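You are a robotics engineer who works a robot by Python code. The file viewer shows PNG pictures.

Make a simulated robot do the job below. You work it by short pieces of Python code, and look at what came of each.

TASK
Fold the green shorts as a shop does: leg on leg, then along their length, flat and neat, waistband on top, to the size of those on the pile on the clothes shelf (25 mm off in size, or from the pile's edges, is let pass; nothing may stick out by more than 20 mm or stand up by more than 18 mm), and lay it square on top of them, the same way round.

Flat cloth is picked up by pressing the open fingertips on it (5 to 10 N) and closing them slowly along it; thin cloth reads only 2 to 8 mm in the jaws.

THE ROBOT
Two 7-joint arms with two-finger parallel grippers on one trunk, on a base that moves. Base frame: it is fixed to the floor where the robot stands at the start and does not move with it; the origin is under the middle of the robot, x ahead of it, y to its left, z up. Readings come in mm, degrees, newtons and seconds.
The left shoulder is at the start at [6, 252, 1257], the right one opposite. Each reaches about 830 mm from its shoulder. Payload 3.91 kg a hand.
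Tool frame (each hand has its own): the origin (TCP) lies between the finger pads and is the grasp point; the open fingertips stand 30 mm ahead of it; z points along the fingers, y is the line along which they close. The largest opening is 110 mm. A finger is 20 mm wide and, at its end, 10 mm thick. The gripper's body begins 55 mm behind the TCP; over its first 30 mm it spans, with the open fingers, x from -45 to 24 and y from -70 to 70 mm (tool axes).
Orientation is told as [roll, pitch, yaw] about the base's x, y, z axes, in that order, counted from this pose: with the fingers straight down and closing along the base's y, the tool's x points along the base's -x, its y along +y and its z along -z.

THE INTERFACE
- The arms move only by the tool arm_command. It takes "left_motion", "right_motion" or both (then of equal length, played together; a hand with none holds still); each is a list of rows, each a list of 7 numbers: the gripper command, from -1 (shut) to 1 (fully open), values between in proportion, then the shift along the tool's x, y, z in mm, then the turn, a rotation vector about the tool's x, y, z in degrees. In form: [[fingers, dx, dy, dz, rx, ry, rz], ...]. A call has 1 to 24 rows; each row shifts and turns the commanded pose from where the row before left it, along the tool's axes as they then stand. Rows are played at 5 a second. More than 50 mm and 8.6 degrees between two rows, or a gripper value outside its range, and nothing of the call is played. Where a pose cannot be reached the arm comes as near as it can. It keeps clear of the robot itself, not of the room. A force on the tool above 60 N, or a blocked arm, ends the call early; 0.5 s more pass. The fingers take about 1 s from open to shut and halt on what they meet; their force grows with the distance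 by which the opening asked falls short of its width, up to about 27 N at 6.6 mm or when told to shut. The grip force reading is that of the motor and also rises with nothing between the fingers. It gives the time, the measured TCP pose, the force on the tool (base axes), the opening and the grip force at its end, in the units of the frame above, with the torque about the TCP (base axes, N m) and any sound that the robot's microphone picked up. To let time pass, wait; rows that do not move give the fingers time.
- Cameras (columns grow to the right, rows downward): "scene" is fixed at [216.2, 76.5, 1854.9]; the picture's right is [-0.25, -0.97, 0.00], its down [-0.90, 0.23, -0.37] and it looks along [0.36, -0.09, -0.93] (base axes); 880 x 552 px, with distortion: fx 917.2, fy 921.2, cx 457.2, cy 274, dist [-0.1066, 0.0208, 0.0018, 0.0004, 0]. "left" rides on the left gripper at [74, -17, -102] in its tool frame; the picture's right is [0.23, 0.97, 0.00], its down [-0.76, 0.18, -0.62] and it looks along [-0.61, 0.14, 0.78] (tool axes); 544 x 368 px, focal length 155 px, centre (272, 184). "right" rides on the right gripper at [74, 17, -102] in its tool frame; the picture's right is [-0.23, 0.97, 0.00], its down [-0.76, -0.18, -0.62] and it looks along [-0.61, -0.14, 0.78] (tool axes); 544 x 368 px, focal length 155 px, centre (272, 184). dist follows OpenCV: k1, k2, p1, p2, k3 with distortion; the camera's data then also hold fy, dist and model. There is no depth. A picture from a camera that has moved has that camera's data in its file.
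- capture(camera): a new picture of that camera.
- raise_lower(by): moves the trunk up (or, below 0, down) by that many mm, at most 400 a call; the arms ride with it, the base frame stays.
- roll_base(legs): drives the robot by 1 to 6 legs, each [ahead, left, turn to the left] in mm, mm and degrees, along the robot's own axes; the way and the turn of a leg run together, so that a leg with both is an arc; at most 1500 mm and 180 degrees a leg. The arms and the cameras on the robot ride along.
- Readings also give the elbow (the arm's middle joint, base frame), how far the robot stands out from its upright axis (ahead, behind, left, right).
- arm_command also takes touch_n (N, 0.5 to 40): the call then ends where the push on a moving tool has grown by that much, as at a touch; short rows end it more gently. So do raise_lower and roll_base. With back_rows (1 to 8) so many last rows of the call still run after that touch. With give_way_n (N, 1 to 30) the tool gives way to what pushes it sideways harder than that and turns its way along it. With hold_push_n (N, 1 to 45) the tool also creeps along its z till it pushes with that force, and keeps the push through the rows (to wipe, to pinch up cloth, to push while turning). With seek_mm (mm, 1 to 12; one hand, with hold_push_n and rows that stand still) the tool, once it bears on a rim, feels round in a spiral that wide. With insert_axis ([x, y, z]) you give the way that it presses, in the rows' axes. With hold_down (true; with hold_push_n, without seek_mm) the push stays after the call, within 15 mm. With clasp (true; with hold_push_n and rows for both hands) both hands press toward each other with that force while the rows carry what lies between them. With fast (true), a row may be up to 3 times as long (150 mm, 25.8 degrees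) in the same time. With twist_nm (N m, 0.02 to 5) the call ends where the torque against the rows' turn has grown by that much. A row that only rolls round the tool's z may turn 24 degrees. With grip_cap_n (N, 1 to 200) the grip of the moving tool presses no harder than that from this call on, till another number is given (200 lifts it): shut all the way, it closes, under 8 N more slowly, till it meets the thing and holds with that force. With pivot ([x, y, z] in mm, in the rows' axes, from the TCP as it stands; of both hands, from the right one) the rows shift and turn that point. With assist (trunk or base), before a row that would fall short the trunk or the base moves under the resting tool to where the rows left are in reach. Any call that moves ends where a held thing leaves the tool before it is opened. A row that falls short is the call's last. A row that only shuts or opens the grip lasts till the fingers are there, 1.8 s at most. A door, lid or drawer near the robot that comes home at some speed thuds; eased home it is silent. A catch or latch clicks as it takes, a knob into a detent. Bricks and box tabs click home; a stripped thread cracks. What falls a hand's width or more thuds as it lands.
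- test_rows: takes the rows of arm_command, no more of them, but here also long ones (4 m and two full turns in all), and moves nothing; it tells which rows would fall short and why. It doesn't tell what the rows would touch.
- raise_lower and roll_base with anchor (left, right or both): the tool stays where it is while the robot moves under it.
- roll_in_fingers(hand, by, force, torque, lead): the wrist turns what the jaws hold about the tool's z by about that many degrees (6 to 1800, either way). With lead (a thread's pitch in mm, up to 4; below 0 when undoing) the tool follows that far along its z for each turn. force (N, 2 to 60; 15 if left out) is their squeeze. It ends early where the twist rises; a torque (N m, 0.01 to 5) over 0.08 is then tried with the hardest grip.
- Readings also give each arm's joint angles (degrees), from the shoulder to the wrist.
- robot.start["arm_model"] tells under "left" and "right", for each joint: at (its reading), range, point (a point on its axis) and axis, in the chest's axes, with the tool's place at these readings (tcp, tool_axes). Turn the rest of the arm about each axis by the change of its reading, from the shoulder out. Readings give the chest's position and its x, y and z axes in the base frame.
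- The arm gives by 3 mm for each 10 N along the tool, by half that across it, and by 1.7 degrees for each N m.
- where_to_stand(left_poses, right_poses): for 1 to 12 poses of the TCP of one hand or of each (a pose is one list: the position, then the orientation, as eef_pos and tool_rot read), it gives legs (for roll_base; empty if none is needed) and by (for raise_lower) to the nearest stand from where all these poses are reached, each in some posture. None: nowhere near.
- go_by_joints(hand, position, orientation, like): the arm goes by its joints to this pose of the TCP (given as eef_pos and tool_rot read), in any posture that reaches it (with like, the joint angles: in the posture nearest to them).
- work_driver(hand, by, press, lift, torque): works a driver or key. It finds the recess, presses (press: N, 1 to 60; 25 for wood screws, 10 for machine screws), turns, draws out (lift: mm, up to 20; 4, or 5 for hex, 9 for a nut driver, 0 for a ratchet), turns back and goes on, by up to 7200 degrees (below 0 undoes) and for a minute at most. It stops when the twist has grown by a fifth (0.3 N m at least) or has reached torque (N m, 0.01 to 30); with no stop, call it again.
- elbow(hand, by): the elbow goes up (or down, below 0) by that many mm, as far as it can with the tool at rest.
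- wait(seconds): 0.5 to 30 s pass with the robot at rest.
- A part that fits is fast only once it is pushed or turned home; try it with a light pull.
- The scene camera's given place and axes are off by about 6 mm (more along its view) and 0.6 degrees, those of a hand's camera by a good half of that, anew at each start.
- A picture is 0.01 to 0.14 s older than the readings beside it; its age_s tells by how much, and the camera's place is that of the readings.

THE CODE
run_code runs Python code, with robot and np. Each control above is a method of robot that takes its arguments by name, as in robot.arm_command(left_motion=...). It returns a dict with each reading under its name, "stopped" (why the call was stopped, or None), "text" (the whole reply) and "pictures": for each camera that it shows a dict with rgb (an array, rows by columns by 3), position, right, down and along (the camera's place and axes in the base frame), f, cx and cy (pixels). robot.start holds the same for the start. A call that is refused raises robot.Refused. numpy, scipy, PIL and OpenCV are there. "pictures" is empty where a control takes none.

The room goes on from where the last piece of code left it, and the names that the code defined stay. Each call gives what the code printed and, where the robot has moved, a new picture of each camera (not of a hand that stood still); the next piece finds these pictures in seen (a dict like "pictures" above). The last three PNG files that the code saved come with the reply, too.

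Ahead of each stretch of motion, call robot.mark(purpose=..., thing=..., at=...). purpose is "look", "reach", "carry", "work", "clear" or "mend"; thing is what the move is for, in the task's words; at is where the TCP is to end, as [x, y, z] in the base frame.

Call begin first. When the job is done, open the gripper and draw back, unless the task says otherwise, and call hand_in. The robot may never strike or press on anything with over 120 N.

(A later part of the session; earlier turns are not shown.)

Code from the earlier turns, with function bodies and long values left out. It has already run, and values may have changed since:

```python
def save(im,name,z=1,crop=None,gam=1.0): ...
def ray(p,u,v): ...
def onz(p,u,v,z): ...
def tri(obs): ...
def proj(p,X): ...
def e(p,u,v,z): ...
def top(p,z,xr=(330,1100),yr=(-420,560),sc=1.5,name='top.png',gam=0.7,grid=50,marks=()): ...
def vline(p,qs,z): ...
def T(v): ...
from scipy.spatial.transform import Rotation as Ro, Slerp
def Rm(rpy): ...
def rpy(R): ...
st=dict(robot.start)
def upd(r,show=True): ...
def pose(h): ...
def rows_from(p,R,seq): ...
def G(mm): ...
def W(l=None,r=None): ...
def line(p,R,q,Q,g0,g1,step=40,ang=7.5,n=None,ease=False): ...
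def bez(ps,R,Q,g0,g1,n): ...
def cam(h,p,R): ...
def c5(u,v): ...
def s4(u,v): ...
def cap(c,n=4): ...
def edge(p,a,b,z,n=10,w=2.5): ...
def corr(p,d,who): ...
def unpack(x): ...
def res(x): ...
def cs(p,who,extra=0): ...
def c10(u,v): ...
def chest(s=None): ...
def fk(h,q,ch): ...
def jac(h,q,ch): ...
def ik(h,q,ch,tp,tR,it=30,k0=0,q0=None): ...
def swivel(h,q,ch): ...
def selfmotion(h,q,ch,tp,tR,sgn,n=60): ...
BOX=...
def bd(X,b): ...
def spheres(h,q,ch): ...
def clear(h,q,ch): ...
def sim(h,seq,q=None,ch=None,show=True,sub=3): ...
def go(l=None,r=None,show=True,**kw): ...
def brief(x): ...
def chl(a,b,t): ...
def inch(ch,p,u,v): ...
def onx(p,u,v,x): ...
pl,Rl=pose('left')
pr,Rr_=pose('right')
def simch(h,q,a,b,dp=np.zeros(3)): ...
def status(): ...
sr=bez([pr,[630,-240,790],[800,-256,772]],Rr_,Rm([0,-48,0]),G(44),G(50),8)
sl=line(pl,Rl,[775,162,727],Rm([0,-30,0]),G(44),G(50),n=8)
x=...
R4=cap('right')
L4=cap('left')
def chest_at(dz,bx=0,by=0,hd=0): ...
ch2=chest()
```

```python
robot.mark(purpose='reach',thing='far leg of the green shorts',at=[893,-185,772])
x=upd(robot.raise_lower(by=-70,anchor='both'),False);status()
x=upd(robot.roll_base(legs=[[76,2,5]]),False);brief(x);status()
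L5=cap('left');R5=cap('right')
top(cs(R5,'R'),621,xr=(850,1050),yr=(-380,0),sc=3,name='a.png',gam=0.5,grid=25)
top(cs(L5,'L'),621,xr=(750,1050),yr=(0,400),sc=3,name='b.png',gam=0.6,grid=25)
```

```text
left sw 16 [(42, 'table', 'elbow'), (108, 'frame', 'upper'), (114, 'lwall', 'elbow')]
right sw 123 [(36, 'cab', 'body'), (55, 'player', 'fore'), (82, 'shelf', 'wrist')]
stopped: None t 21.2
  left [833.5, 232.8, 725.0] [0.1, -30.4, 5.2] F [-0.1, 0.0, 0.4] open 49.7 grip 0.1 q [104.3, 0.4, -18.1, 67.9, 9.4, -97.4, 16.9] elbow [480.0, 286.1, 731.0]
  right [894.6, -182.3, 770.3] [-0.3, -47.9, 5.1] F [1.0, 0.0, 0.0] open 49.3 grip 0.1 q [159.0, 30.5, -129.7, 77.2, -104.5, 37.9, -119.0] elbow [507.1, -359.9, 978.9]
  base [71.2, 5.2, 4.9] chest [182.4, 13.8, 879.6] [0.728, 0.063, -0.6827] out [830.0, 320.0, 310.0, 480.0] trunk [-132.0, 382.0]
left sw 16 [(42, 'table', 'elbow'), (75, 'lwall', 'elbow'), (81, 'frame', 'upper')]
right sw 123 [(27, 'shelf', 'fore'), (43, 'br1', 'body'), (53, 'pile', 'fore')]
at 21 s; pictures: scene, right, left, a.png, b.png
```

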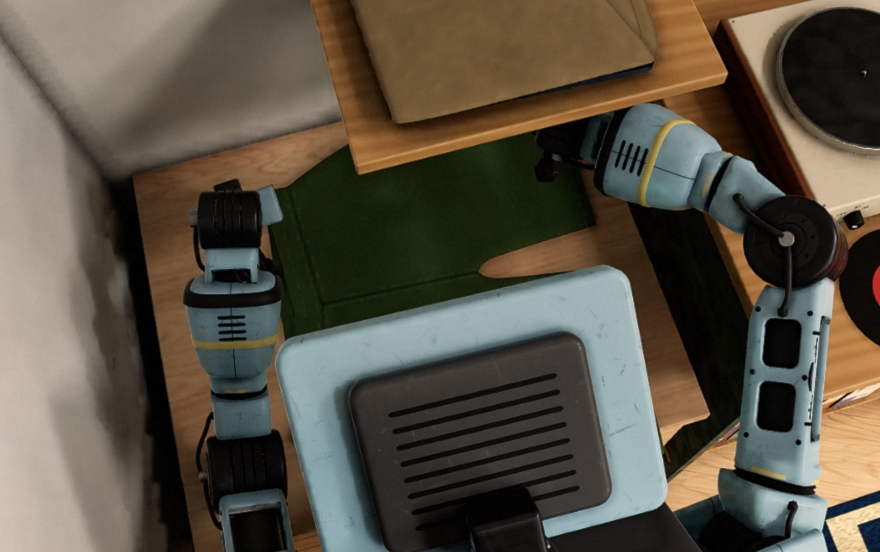

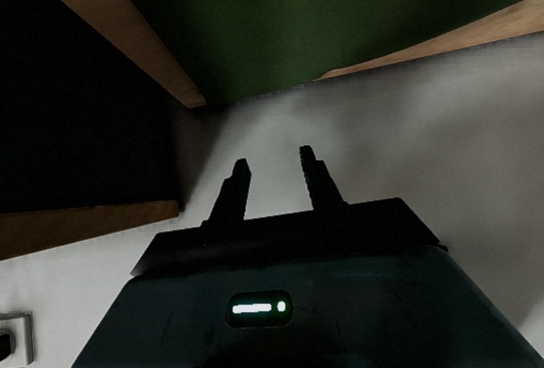

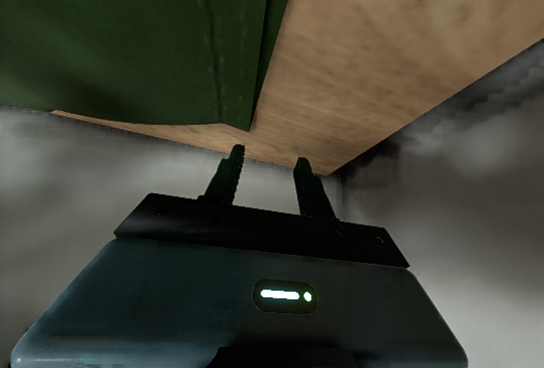

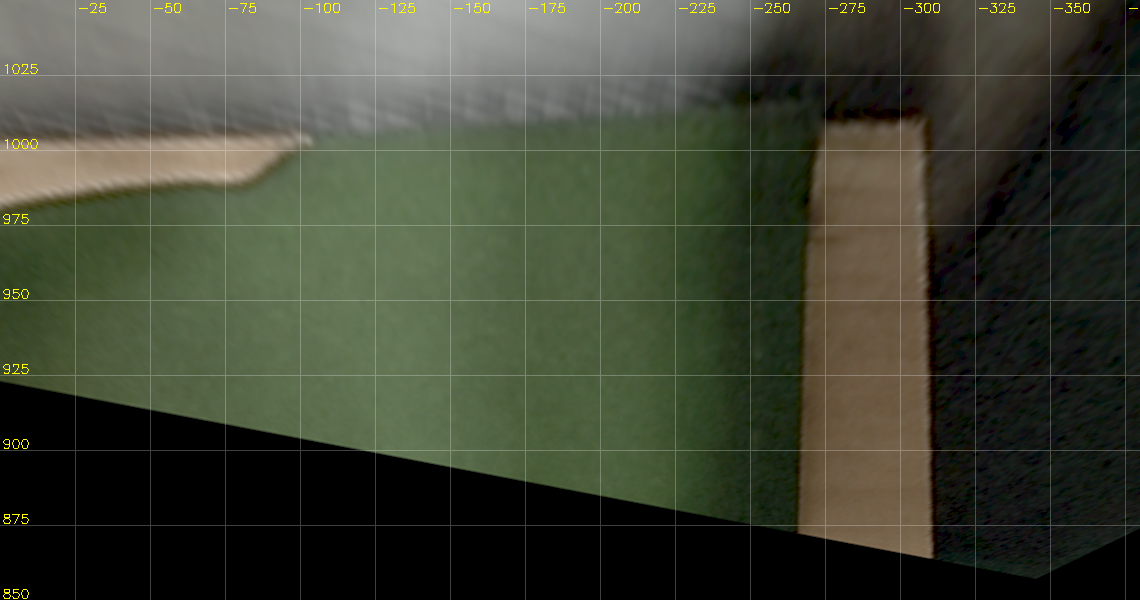

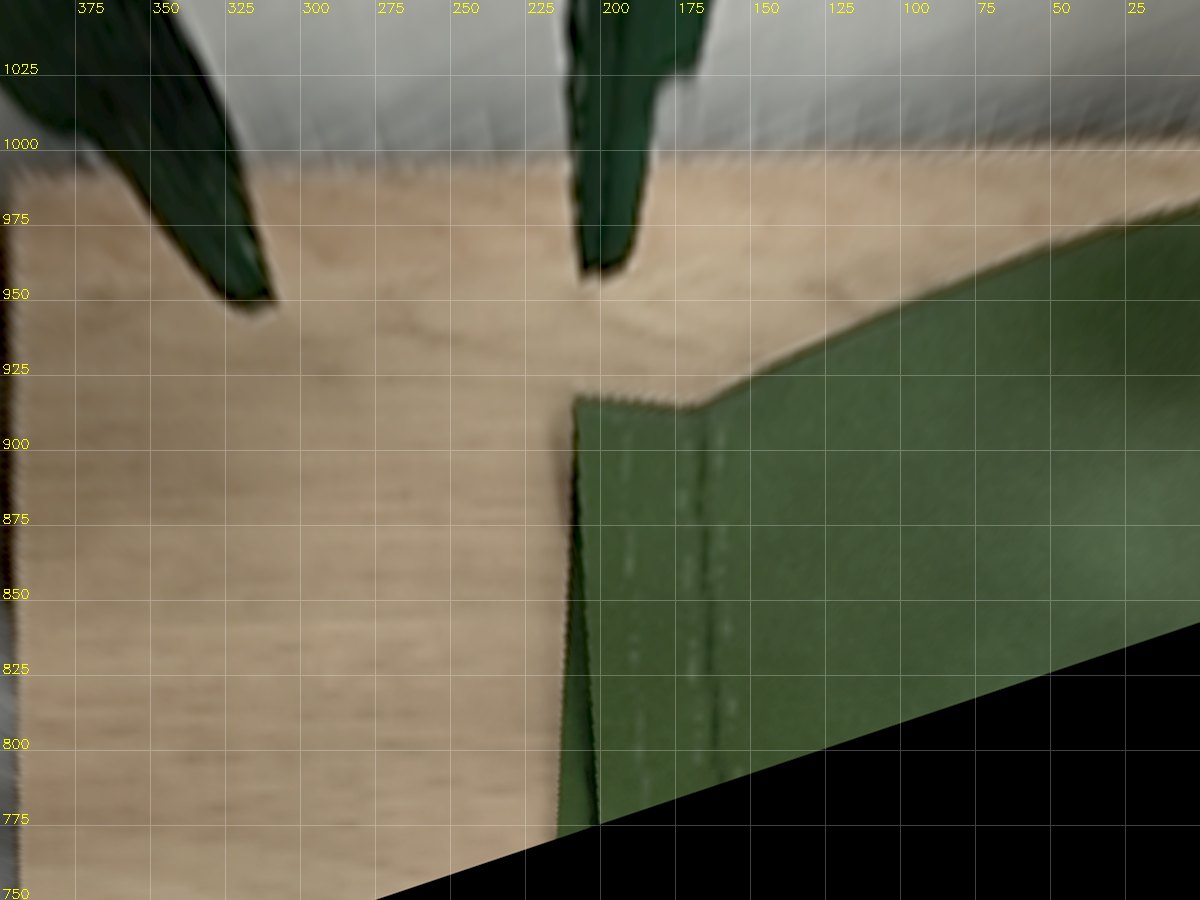

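```python
pl,Rl=pose('left');pr,Rr_=pose('right')
QL,QR=Rm([0,-34,0]),Rm([0,-47,0])
sl=bez([pl,[880,180,700],[887,173,664]],Rl,QL,G(50),G(50),6)
sr=bez([pr,[960,-228,705],[970,-232,661]],Rr_,QR,G(50),G(50),6)
sim('left',sl);sim('right',sr)
t=robot.test_rows(left_motion=rows_from(pl,Rl,sl+[(G(50),[887,150,648],QL)]),right_motion=rows_from(pr,Rr_,sr+[(G(50),[970,-210,645],QR)]))['text'];print(t)
if 'every row' in t:
    robot.mark(purpose='reach',thing='far leg of the green shorts',at=[970,-232,649])
    go(sl,sr);status()
    L6=cap('left',2);R6=cap('right',2)
    save(L6['rgb'],'a.png',4,crop=(100,20,440,230),gam=0.6);save(R6['rgb'],'b.png',4,crop=(100,20,440,230),gam=0.5)
```

```text
left err 0.0 q [108.  -6. -21.  45.   8. -75.  15.] elbow [489. 245. 752.] sw 16 {'table': (46, 'elbow', 0)}
right err 0.0 q [ 138.   22. -126.   43.  -92.   30. -139.] elbow [ 545. -309.  876.] sw 123 {'cab': (25, 'fore', 5), 'table': (38, 'cam', 5), 'shelf': (38, 'fore', 0), 'br1': (41, 'body', 0), 'player': (47, 'elbow', 2), 'pile': (63, 'fore', 0), 'wall': (65, 'body', 5)}
every row is in reach
stopped: None t 22.8
  left [887.5, 172.9, 664.5] [0.1, -33.9, -0.1] F [0.3, 0.1, 0.6] open 49.7 grip 0.0 q [108.2, -6.6, -20.9, 44.7, 8.2, -75.4, 15.1] elbow [489.0, 244.0, 753.8]
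  right [969.6, -232.2, 661.0] [0.1, -47.1, 0.0] F [0.9, 0.6, -0.2] open 49.3 grip 0.1 q [135.7, 23.3, -118.2, 43.6, -98.0, 32.1, -138.9] elbow [543.1, -315.0, 866.9]
  base [71.6, 5.2, 5.0] chest [182.5, 13.8, 880.0] [0.7284, 0.0631, -0.6822] out [900.0, 320.0, 310.0, 430.0] trunk [-132.0, 382.0]
   ["left joints allow a turn about the tool's z of: [200.0, -150.0]", "right joints allow a turn about the tool's z of: [320.0, -30.0]"]
left sw 16 [(63, 'table', 'fore'), (98, 'frame', 'upper'), (111, 'lwall', 'upper')]
right sw 116 [(17, 'cab', 'elbow'), (39, 'table', 'cam'), (64, 'player', 'elbow')]
at 23 s; pictures: scene, right, left, a.png, b.png
```

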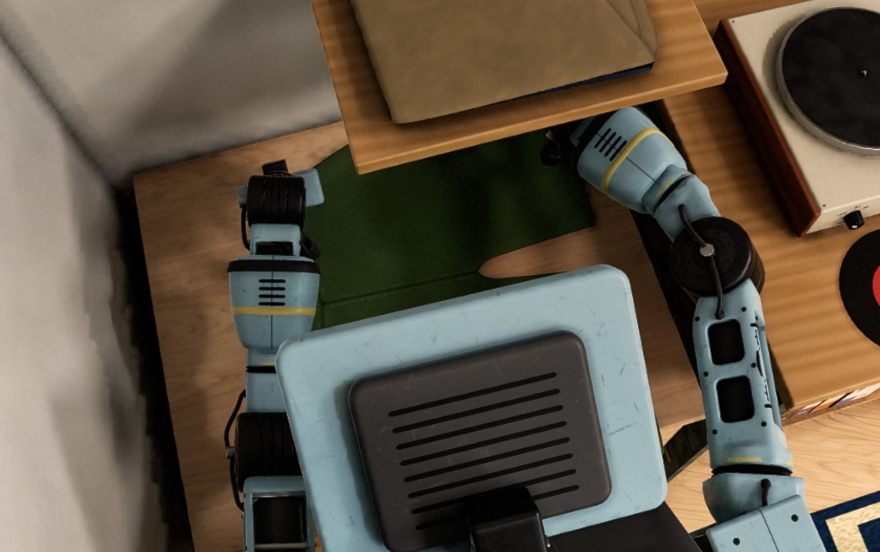

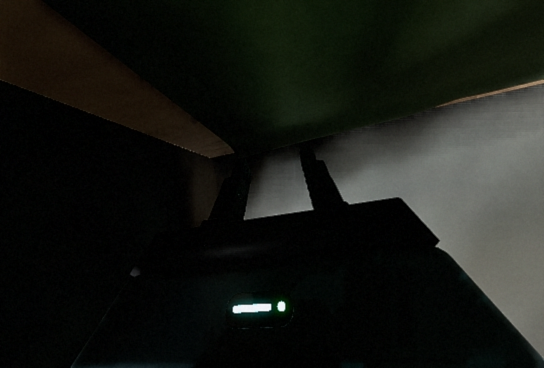

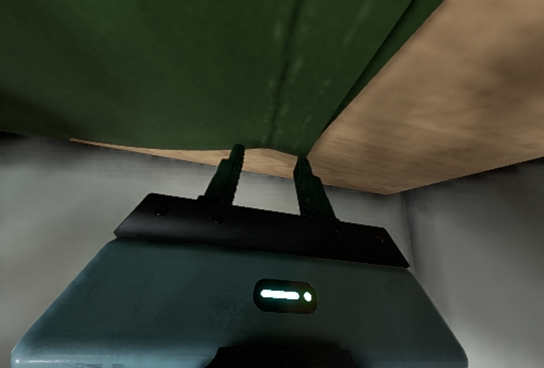

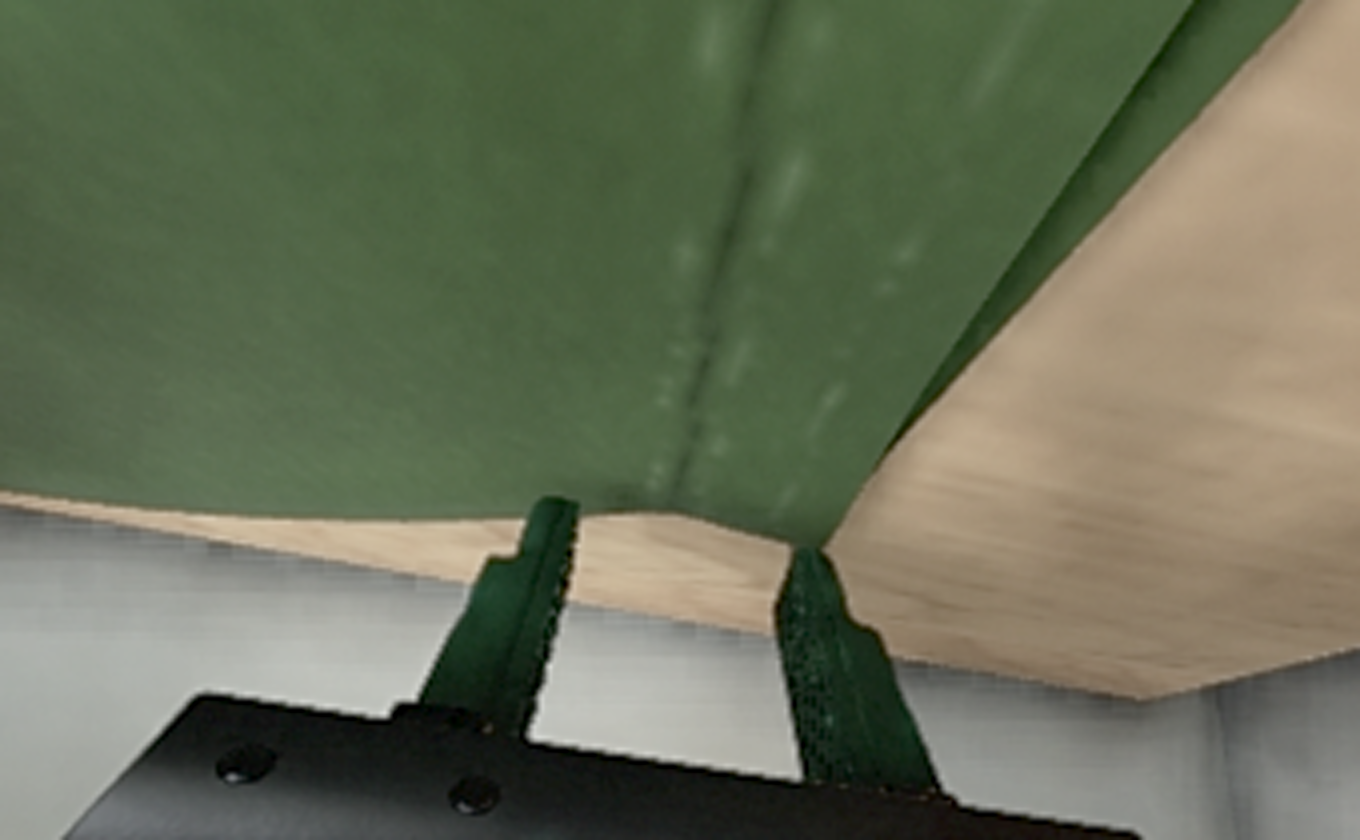

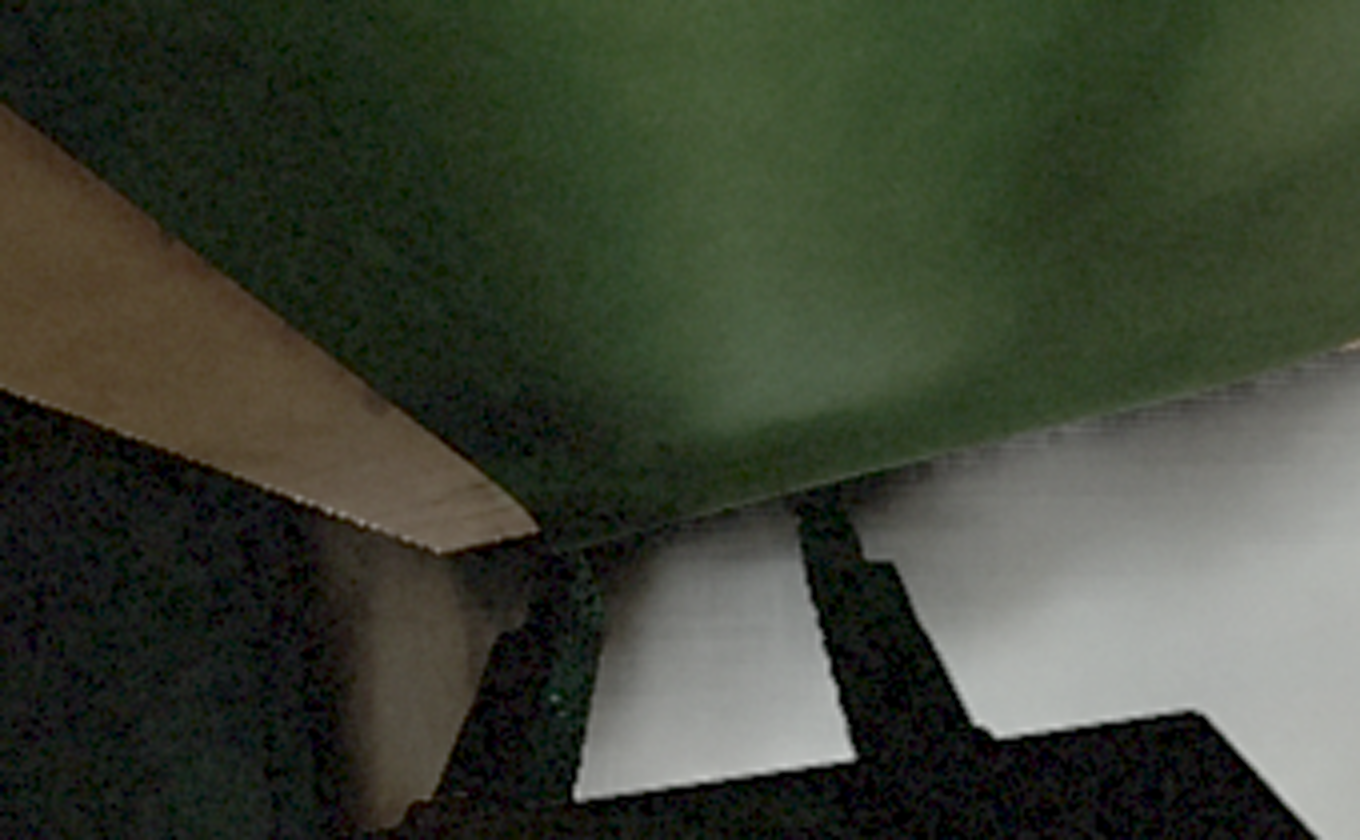

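```python
robot.mark(purpose='reach',thing='far leg of the green shorts',at=[970,-232,647])
still=lambda g,n:[[g,0,0,0,0,0,0]]*n
x=upd(robot.arm_command(left_motion=still(G(50),7),right_motion=still(G(50),7),hold_push_n=7,insert_axis=[0.65,0,0.76]),False);brief(x);status()
print(st['left_wrist_torque'],st['right_wrist_torque'])
L6=cap('left',2);R6=cap('right',2)
save(L6['rgb'],'a.png',4,crop=(100,20,440,230),gam=0.6);save(R6['rgb'],'b.png',4,crop=(100,20,440,230),gam=0.5)
```

```text
stopped: None t 24.6
  left [884.7, 173.3, 649.6] [0.2, -34.2, -0.2] F [0.4, -0.3, 5.3] open 49.7 grip 0.0 q [106.3, -6.4, -21.1, 45.4, 7.7, -74.0, 15.3] elbow [485.0, 245.0, 742.8]
  right [972.2, -232.1, 645.1] [0.0, -47.5, 0.1] F [-0.6, 0.5, 6.2] open 49.3 grip 0.1 q [133.3, 22.0, -117.9, 40.6, -97.9, 30.4, -139.8] elbow [545.0, -307.8, 854.1]
  base [71.5, 5.2, 5.0] chest [181.5, 14.0, 880.1] [0.7292, 0.0631, -0.6814] out [900.0, 320.0, 310.0, 420.0] trunk [-132.0, 382.0]
   ["left joints allow a turn about the tool's z of: [210.0, -150.0]", "right joints allow a turn about the tool's z of: [320.0, -30.0]"]
left sw 16 [(52, 'table', 'fore'), (98, 'frame', 'upper'), (111, 'lwall', 'upper')]
right sw 117 [(12, 'cab', 'elbow'), (21, 'table', 'cam'), (63, 'wall', 'body')]
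[0.11, 0.0, 0.0] [-0.12, -0.03, -0.03]
at 25 s; pictures: scene, right, left, a.png, b.png
```

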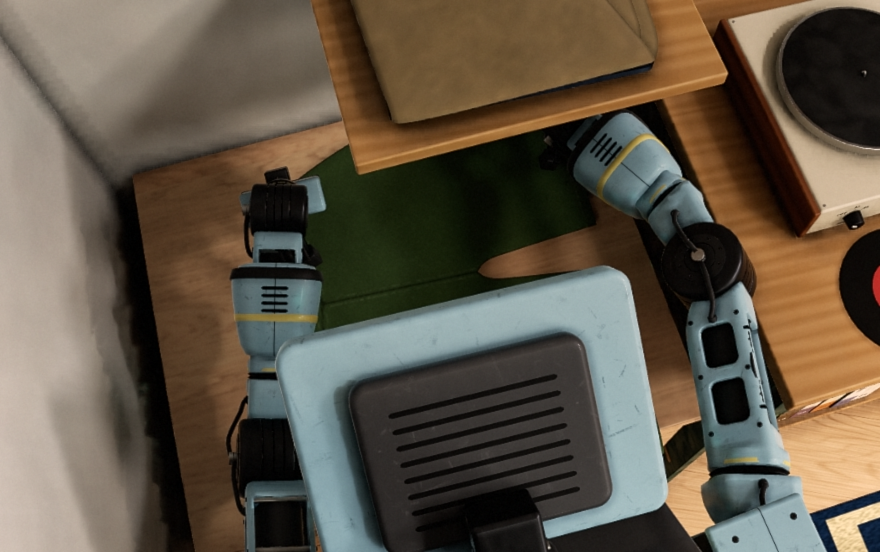

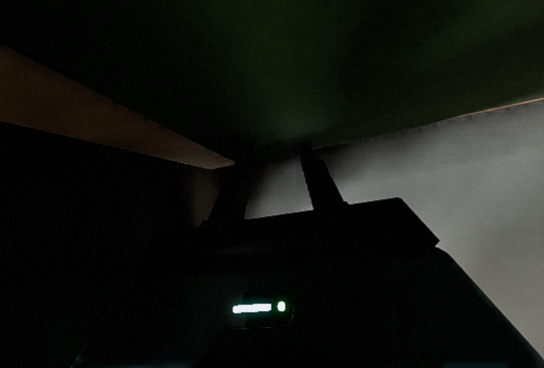

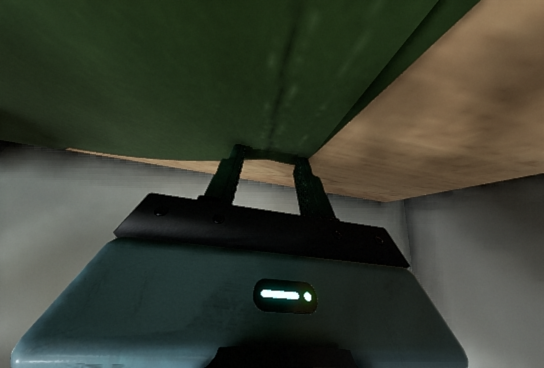

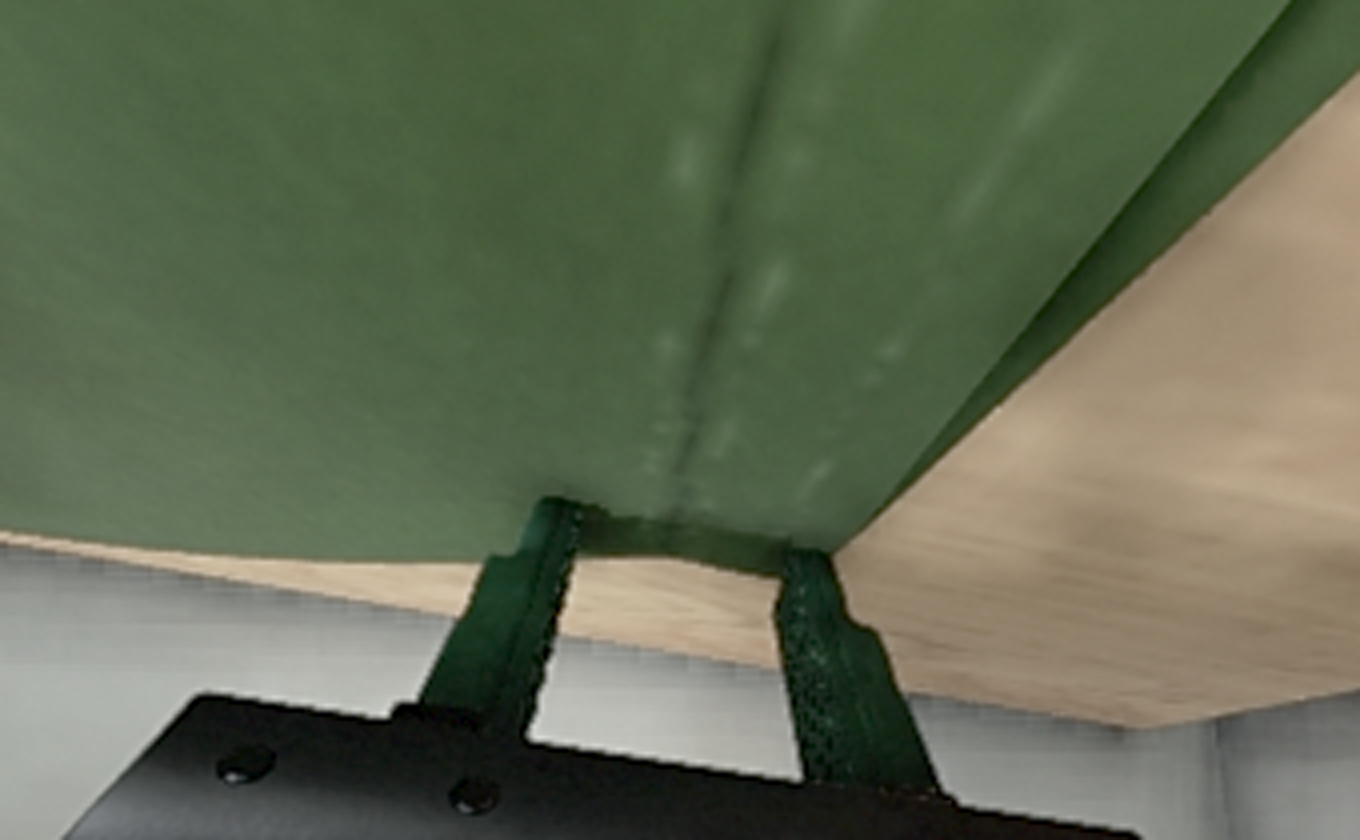

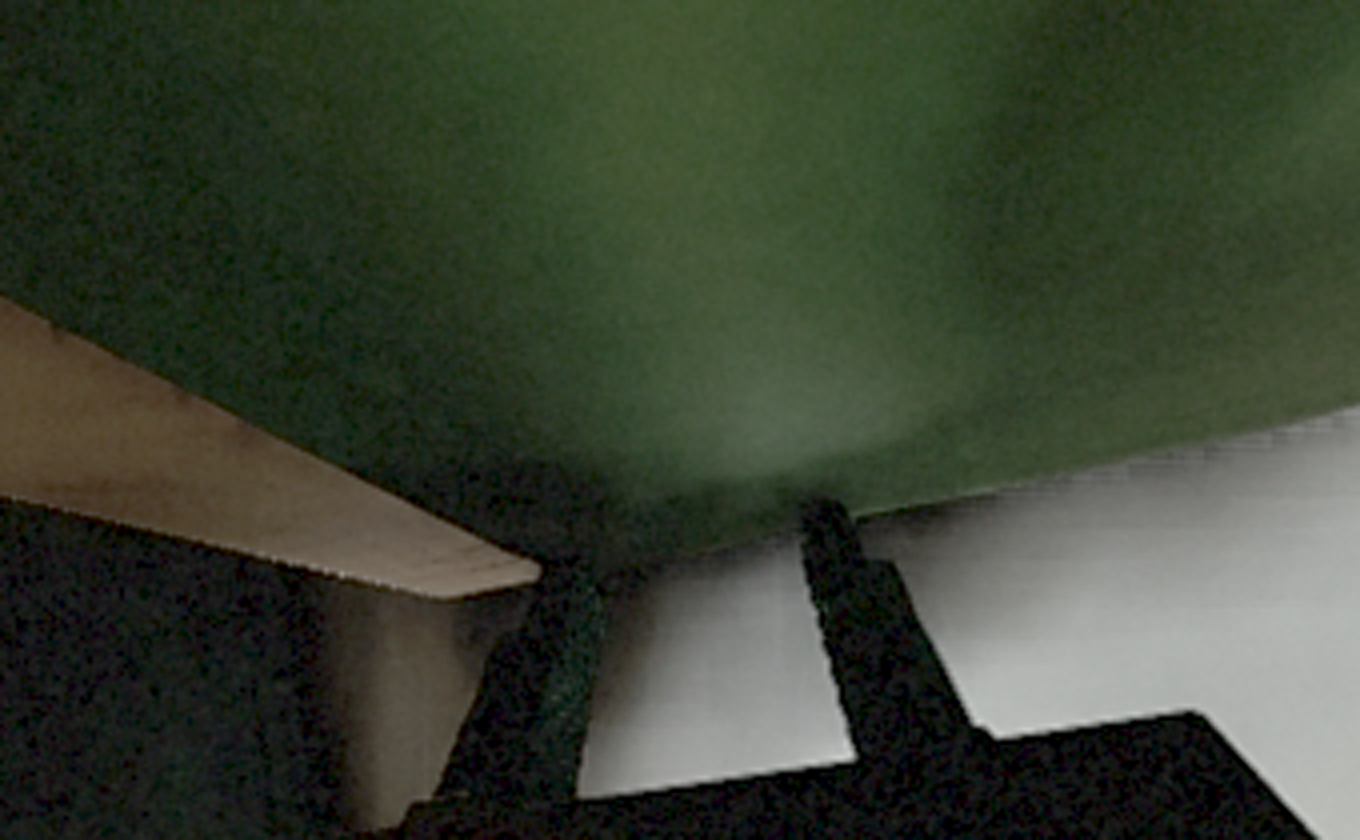

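```python
robot.mark(purpose='reach',thing='far leg of the green shorts',at=[972,-210,645])
ops=[43,36,29,22,15,7,0,0]
lm=[[G(o),0,-3.2 if i<7 else 0,0,0,0,0] for i,o in enumerate(ops)]
rm=[[G(o),0,3.2 if i<7 else 0,0,0,0,0] for i,o in enumerate(ops)]
x=upd(robot.arm_command(left_motion=lm,right_motion=rm,hold_push_n=7,insert_axis=[0.65,0,0.76]),False);brief(x);status()
def hands(gl=0.6,gr=0.55):
    global Lx,Rx
    Lx=cap('left',2);Rx=cap('right',2)
    save(Lx['rgb'],'a.png',4,crop=(100,0,440,230),gam=gl);save(Rx['rgb'],'b.png',4,crop=(100,0,440,230),gam=gr)
hands()
```

```text
stopped: None t 26.5
  left [884.1, 151.3, 649.5] [0.5, -34.4, -0.2] F [-0.1, 2.0, 7.1] open 10.5 grip 25.0 q [107.0, -8.6, -22.0, 43.7, 6.2, -73.4, 17.3] elbow [486.0, 232.0, 747.0]
  right [972.5, -211.1, 645.2] [-0.2, -47.7, 0.2] F [0.0, -1.6, 6.3] open 8.8 grip 20.7 q [133.3, 19.7, -118.4, 40.1, -99.6, 31.0, -136.8] elbow [547.0, -295.2, 854.0]
  base [71.5, 5.2, 5.0] chest [181.5, 14.1, 880.0] [0.7292, 0.0631, -0.6814] out [910.0, 320.0, 320.0, 410.0] trunk [-132.0, 382.0]
   ["left joints allow a turn about the tool's z of: [210.0, -130.0]", "right joints allow a turn about the tool's z of: [320.0, -30.0]"]
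left sw 16 [(54, 'table', 'cam'), (101, 'frame', 'upper'), (117, 'lwall', 'upper')]
right sw 117 [(21, 'cab', 'elbow'), (21, 'table', 'cam'), (63, 'wall', 'body')]
at 27 s; pictures: scene, right, left, a.png, b.png
```

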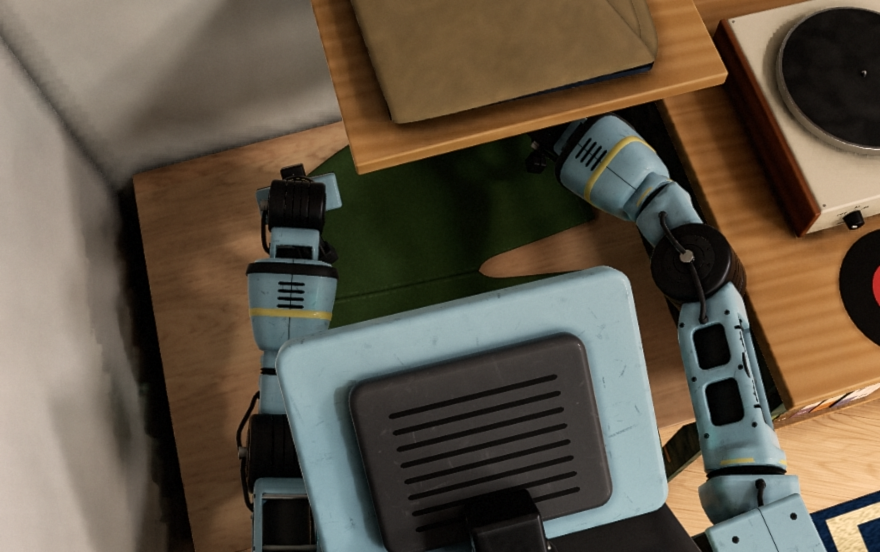

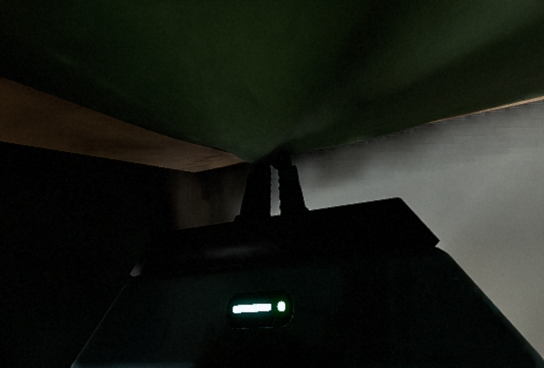

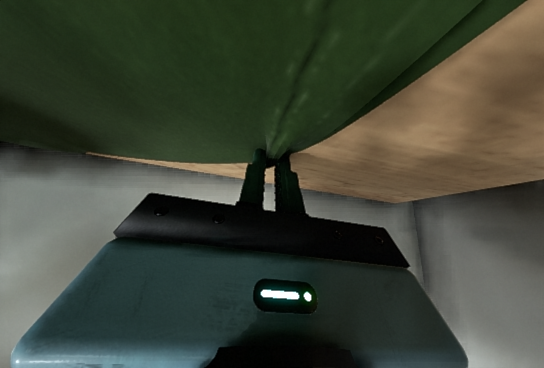

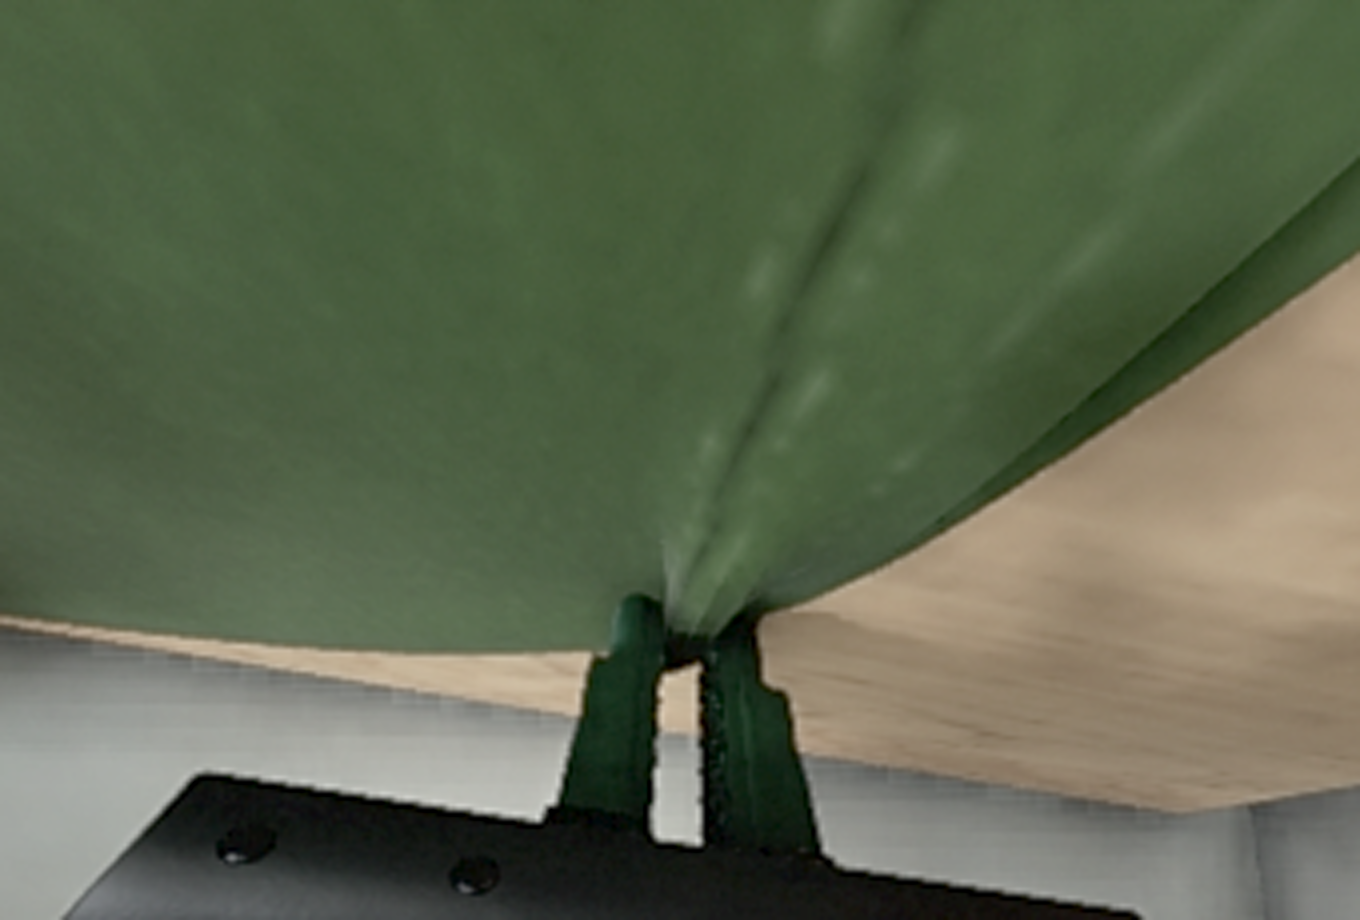

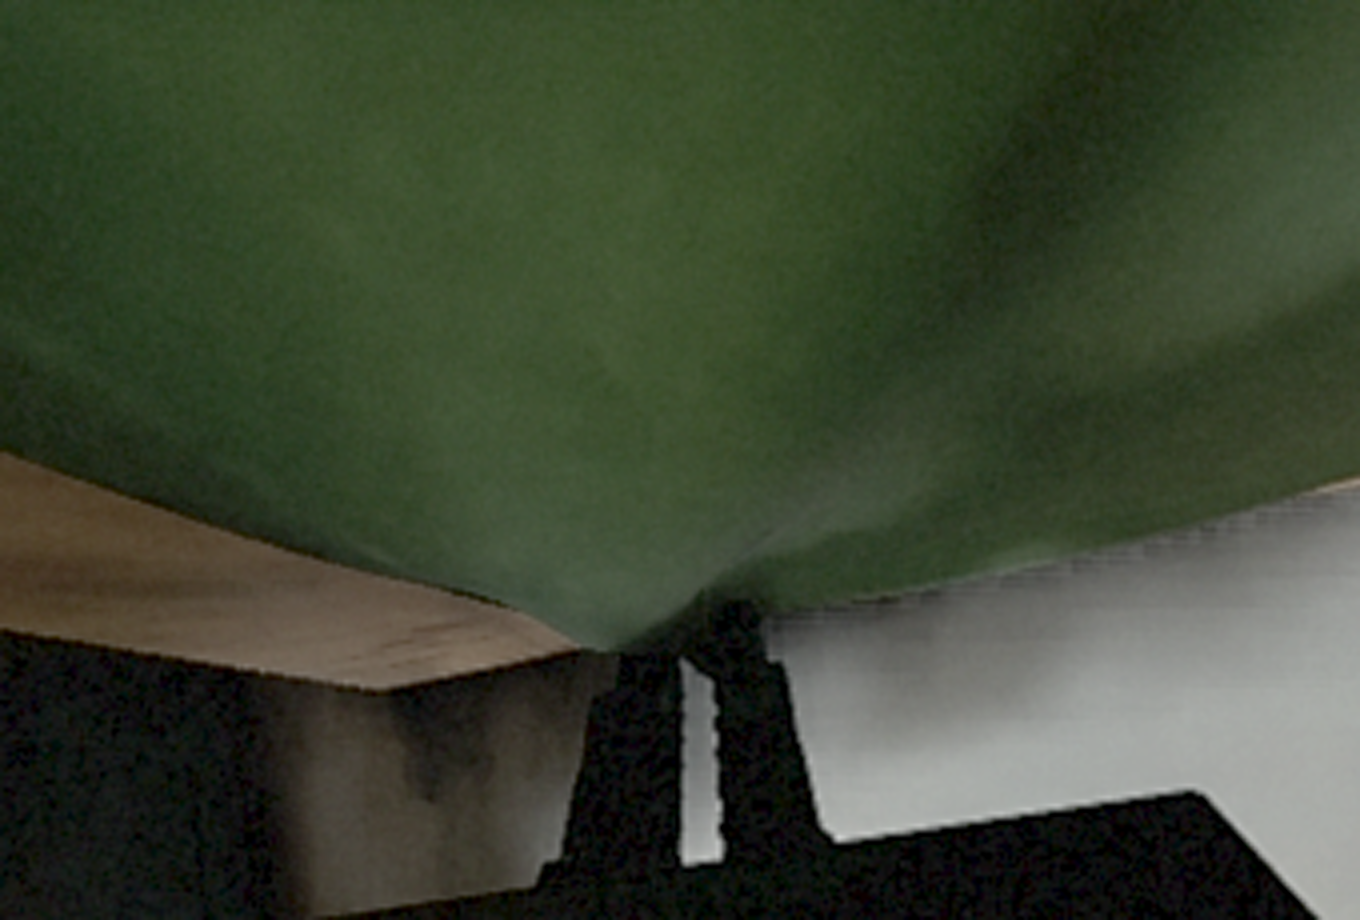

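```python
def chest_at(dz,bx=0,by=0,hd=0):
    d=[0,100,219,306,380,500];x=np.interp(-dz,d,[-14,30,65,85,111,150]);a=np.interp(-dz,d,[7.9,24,34.1,38.9,43,48])
    Rz=Ro.from_euler('z',hd,degrees=True).as_matrix()
    return Rz@np.array([x,0,1260+dz])+[bx,by,0],Rz@Ro.from_euler('y',a,degrees=True).as_matrix()
pl,Rl=pose('left');pr,Rr_=pose('right')
sl=bez([pl,[872,152,725],[795,154,748]],Rl,Rm([0,-42,0]),-1,-1,9)
sr=bez([pr,[945,-209,745],[815,-205,790]],Rr_,Rm([0,-50,0]),-1,-1,9)
ql=sim('left',sl)[-1];qr=sim('right',sr)[-1]
c2=chest_at(-380,-98,10,5);c3=chest_at(-210,-98,10,5)
for h,q,tp,pt in(('left',ql,[515,162,665],-52),('right',qr,[398,-192,662],-58)):
    print(fk(h,q,c2)[0].round(0),clear(h,q,c2)[:2])
    q=simch(h,q,c2,c3)
    sim(h,line(*fk(h,q,c3)[:2],tp,Rm([0,pt,0]),0,0,n=6),q,c3)
```

```text
left err 0.0 q [ 96.  -3. -23.  87.   4. -97.  20.] elbow [458. 259. 689.] sw 16 {'table': (0, 'elbow', 8)}
right err 0.0 q [ 163.   44. -123.  101. -121.   53. -103.] elbow [ 467. -427.  980.] sw 113 {'cab': (27, 'elbow', 0), 'player': (28, 'elbow', 4), 'table': (44, 'cam', 0), 'shelf': (48, 'fore', 6), 'br1': (57, 'body', 4)}
[626. 160. 748.] [(51, 'table', 'fore'), (83, 'frame', 'elbow')]
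left after trunk [ 79.  -3. -27.  66.   2. -68.  22.] er 0.0 sw 18 [215. 262. 824.] [(104, 'frame', 'elbow'), (136, 'lwall', 'fore')]
left err 0.0 q [ 52.   5. -31.  91. -11. -58.  31.] elbow [ 90. 293. 733.] sw 16 {'table': (34, 'cam', 5), 'handles': (68, 'cam', 5)}
[ 646. -199.  789.] [(98, 'cab', 'fore'), (136, 'player', 'fore')]
right after trunk [ 132.   35. -127.   84. -141.   40.  -87.] er 0.0 sw 120 [ 303. -379. 1065.] [(99, 'cab', 'body'), (159, 'player', 'fore')]
right err 24.5 q [ 124.   28. -147.  123. -164.   83.  -33.] elbow [ 316. -349. 1018.] sw 129 {}
at 27 s; pictures: none, as the robot has not moved
```

```python
sl=bez([pl,[880,152,725],[828,153,752]],Rl,Rm([0,-39,0]),-1,-1,9)
sr=bez([pr,[955,-209,735],[865,-207,778]],Rr_,Rm([0,-49,0]),-1,-1,9)
ql=sim('left',sl)[-1];qr=sim('right',sr)[-1]
c3=chest_at(-220,-98,10,5)
q=simch('right',qr,c2,c3)
for x in selfmotion('right',q,c3,*fk('right',q,c3)[:2],-1)[3::6]:
    print(round(swivel('right',x,c3)),x.round(0),clear('right',x,c3)[0]);sim('right',line(*fk('right',x,c3)[:2],[398,-192,662],Rm([0,-58,0]),0,0,n=6),x,c3)
robot.mark(purpose='work',thing='fold the far leg of the green shorts onto the near leg',at=[865,-207,778])
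go(sl,sr);status();hands()
```

```text
left err 0.0 q [102.  -5. -22.  74.   6. -94.  19.] elbow [475. 251. 722.] sw 16 {'table': (33, 'elbow', 8)}
right err 0.0 q [ 158.   38. -123.   87. -116.   47. -111.] elbow [ 490. -400.  970.] sw 115 {'cab': (25, 'elbow', 0), 'player': (31, 'elbow', 6), 'table': (40, 'cam', 0), 'shelf': (41, 'fore', 8), 'br1': (49, 'body', 5), 'wall': (67, 'body', 0), 'pile': (67, 'fore', 8)}
right after trunk [ 130.   29. -127.   69. -129.   33.  -99.] er 0.0 sw 122 [ 320. -347. 1042.] [(93, 'cab', 'body'), (131, 'shelf', 'wrist')]
109 [ 123.   32. -112.   69. -133.   39. -108.] (93, 'cab', 'body')
right err 31.1 q [ 126.   29. -147.  125. -164.   84.  -34.] elbow [ 317. -354. 1014.] sw 129 {'cab': (56, 'fore', 2)}
90 [ 111.   34.  -89.   69. -140.   46. -120.] (87, 'cab', 'fore')
right err 33.5 q [ 126.   29. -147.  125. -164.   84.  -34.] elbow [ 317. -354. 1014.] sw 129 {'cab': (40, 'fore', 2)}
71 [  99.   32.  -67.   69. -147.   53. -131.] (55, 'cab', 'fore')
right err 35.6 q [ 126.   29. -147.  125. -164.   84.  -34.] elbow [ 317. -354. 1014.] sw 129 {'cab': (25, 'fore', 1)}
51 [  89.   26.  -45.   69. -157.   59. -144.] (30, 'cab', 'fore')
right err 36.3 q [ 126.   29. -147.  125. -164.   84.  -34.] elbow [ 317. -354. 1014.] sw 129 {'cab': (16, 'fore', 0)}
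stopped: None t 28.9
  left [829.1, 152.8, 746.9] [-0.6, -38.5, 0.3] F [0.4, -0.5, 0.1] open 10.5 grip 24.2 q [102.0, -5.5, -21.4, 73.9, 5.9, -93.7, 18.7] elbow [475.2, 250.0, 720.0]
  right [866.8, -205.5, 774.4] [0.1, -48.6, -0.1] F [0.8, 0.6, -0.4] open 4.2 grip 8.1 q [152.6, 40.3, -114.3, 86.5, -118.4, 51.6, -113.8] elbow [495.0, -407.2, 946.0]
  base [71.6, 5.2, 5.0] chest [182.6, 13.8, 880.1] [0.7284, 0.0632, -0.6823] out [800.0, 320.0, 310.0, 520.0] trunk [-132.0, 382.0]
   ["left joints allow a turn about the tool's z of: [220.0, -80.0]", "right joints allow a turn about the tool's z of: [330.0, -70.0]"]
left sw 15 [(31, 'table', 'elbow'), (97, 'frame', 'upper'), (103, 'br2', 'body')]
right sw 108 [(17, 'player', 'elbow'), (50, 'shelf', 'fore'), (58, 'br1', 'body')]
at 29 s; pictures: scene, right, left, a.png, b.png
```

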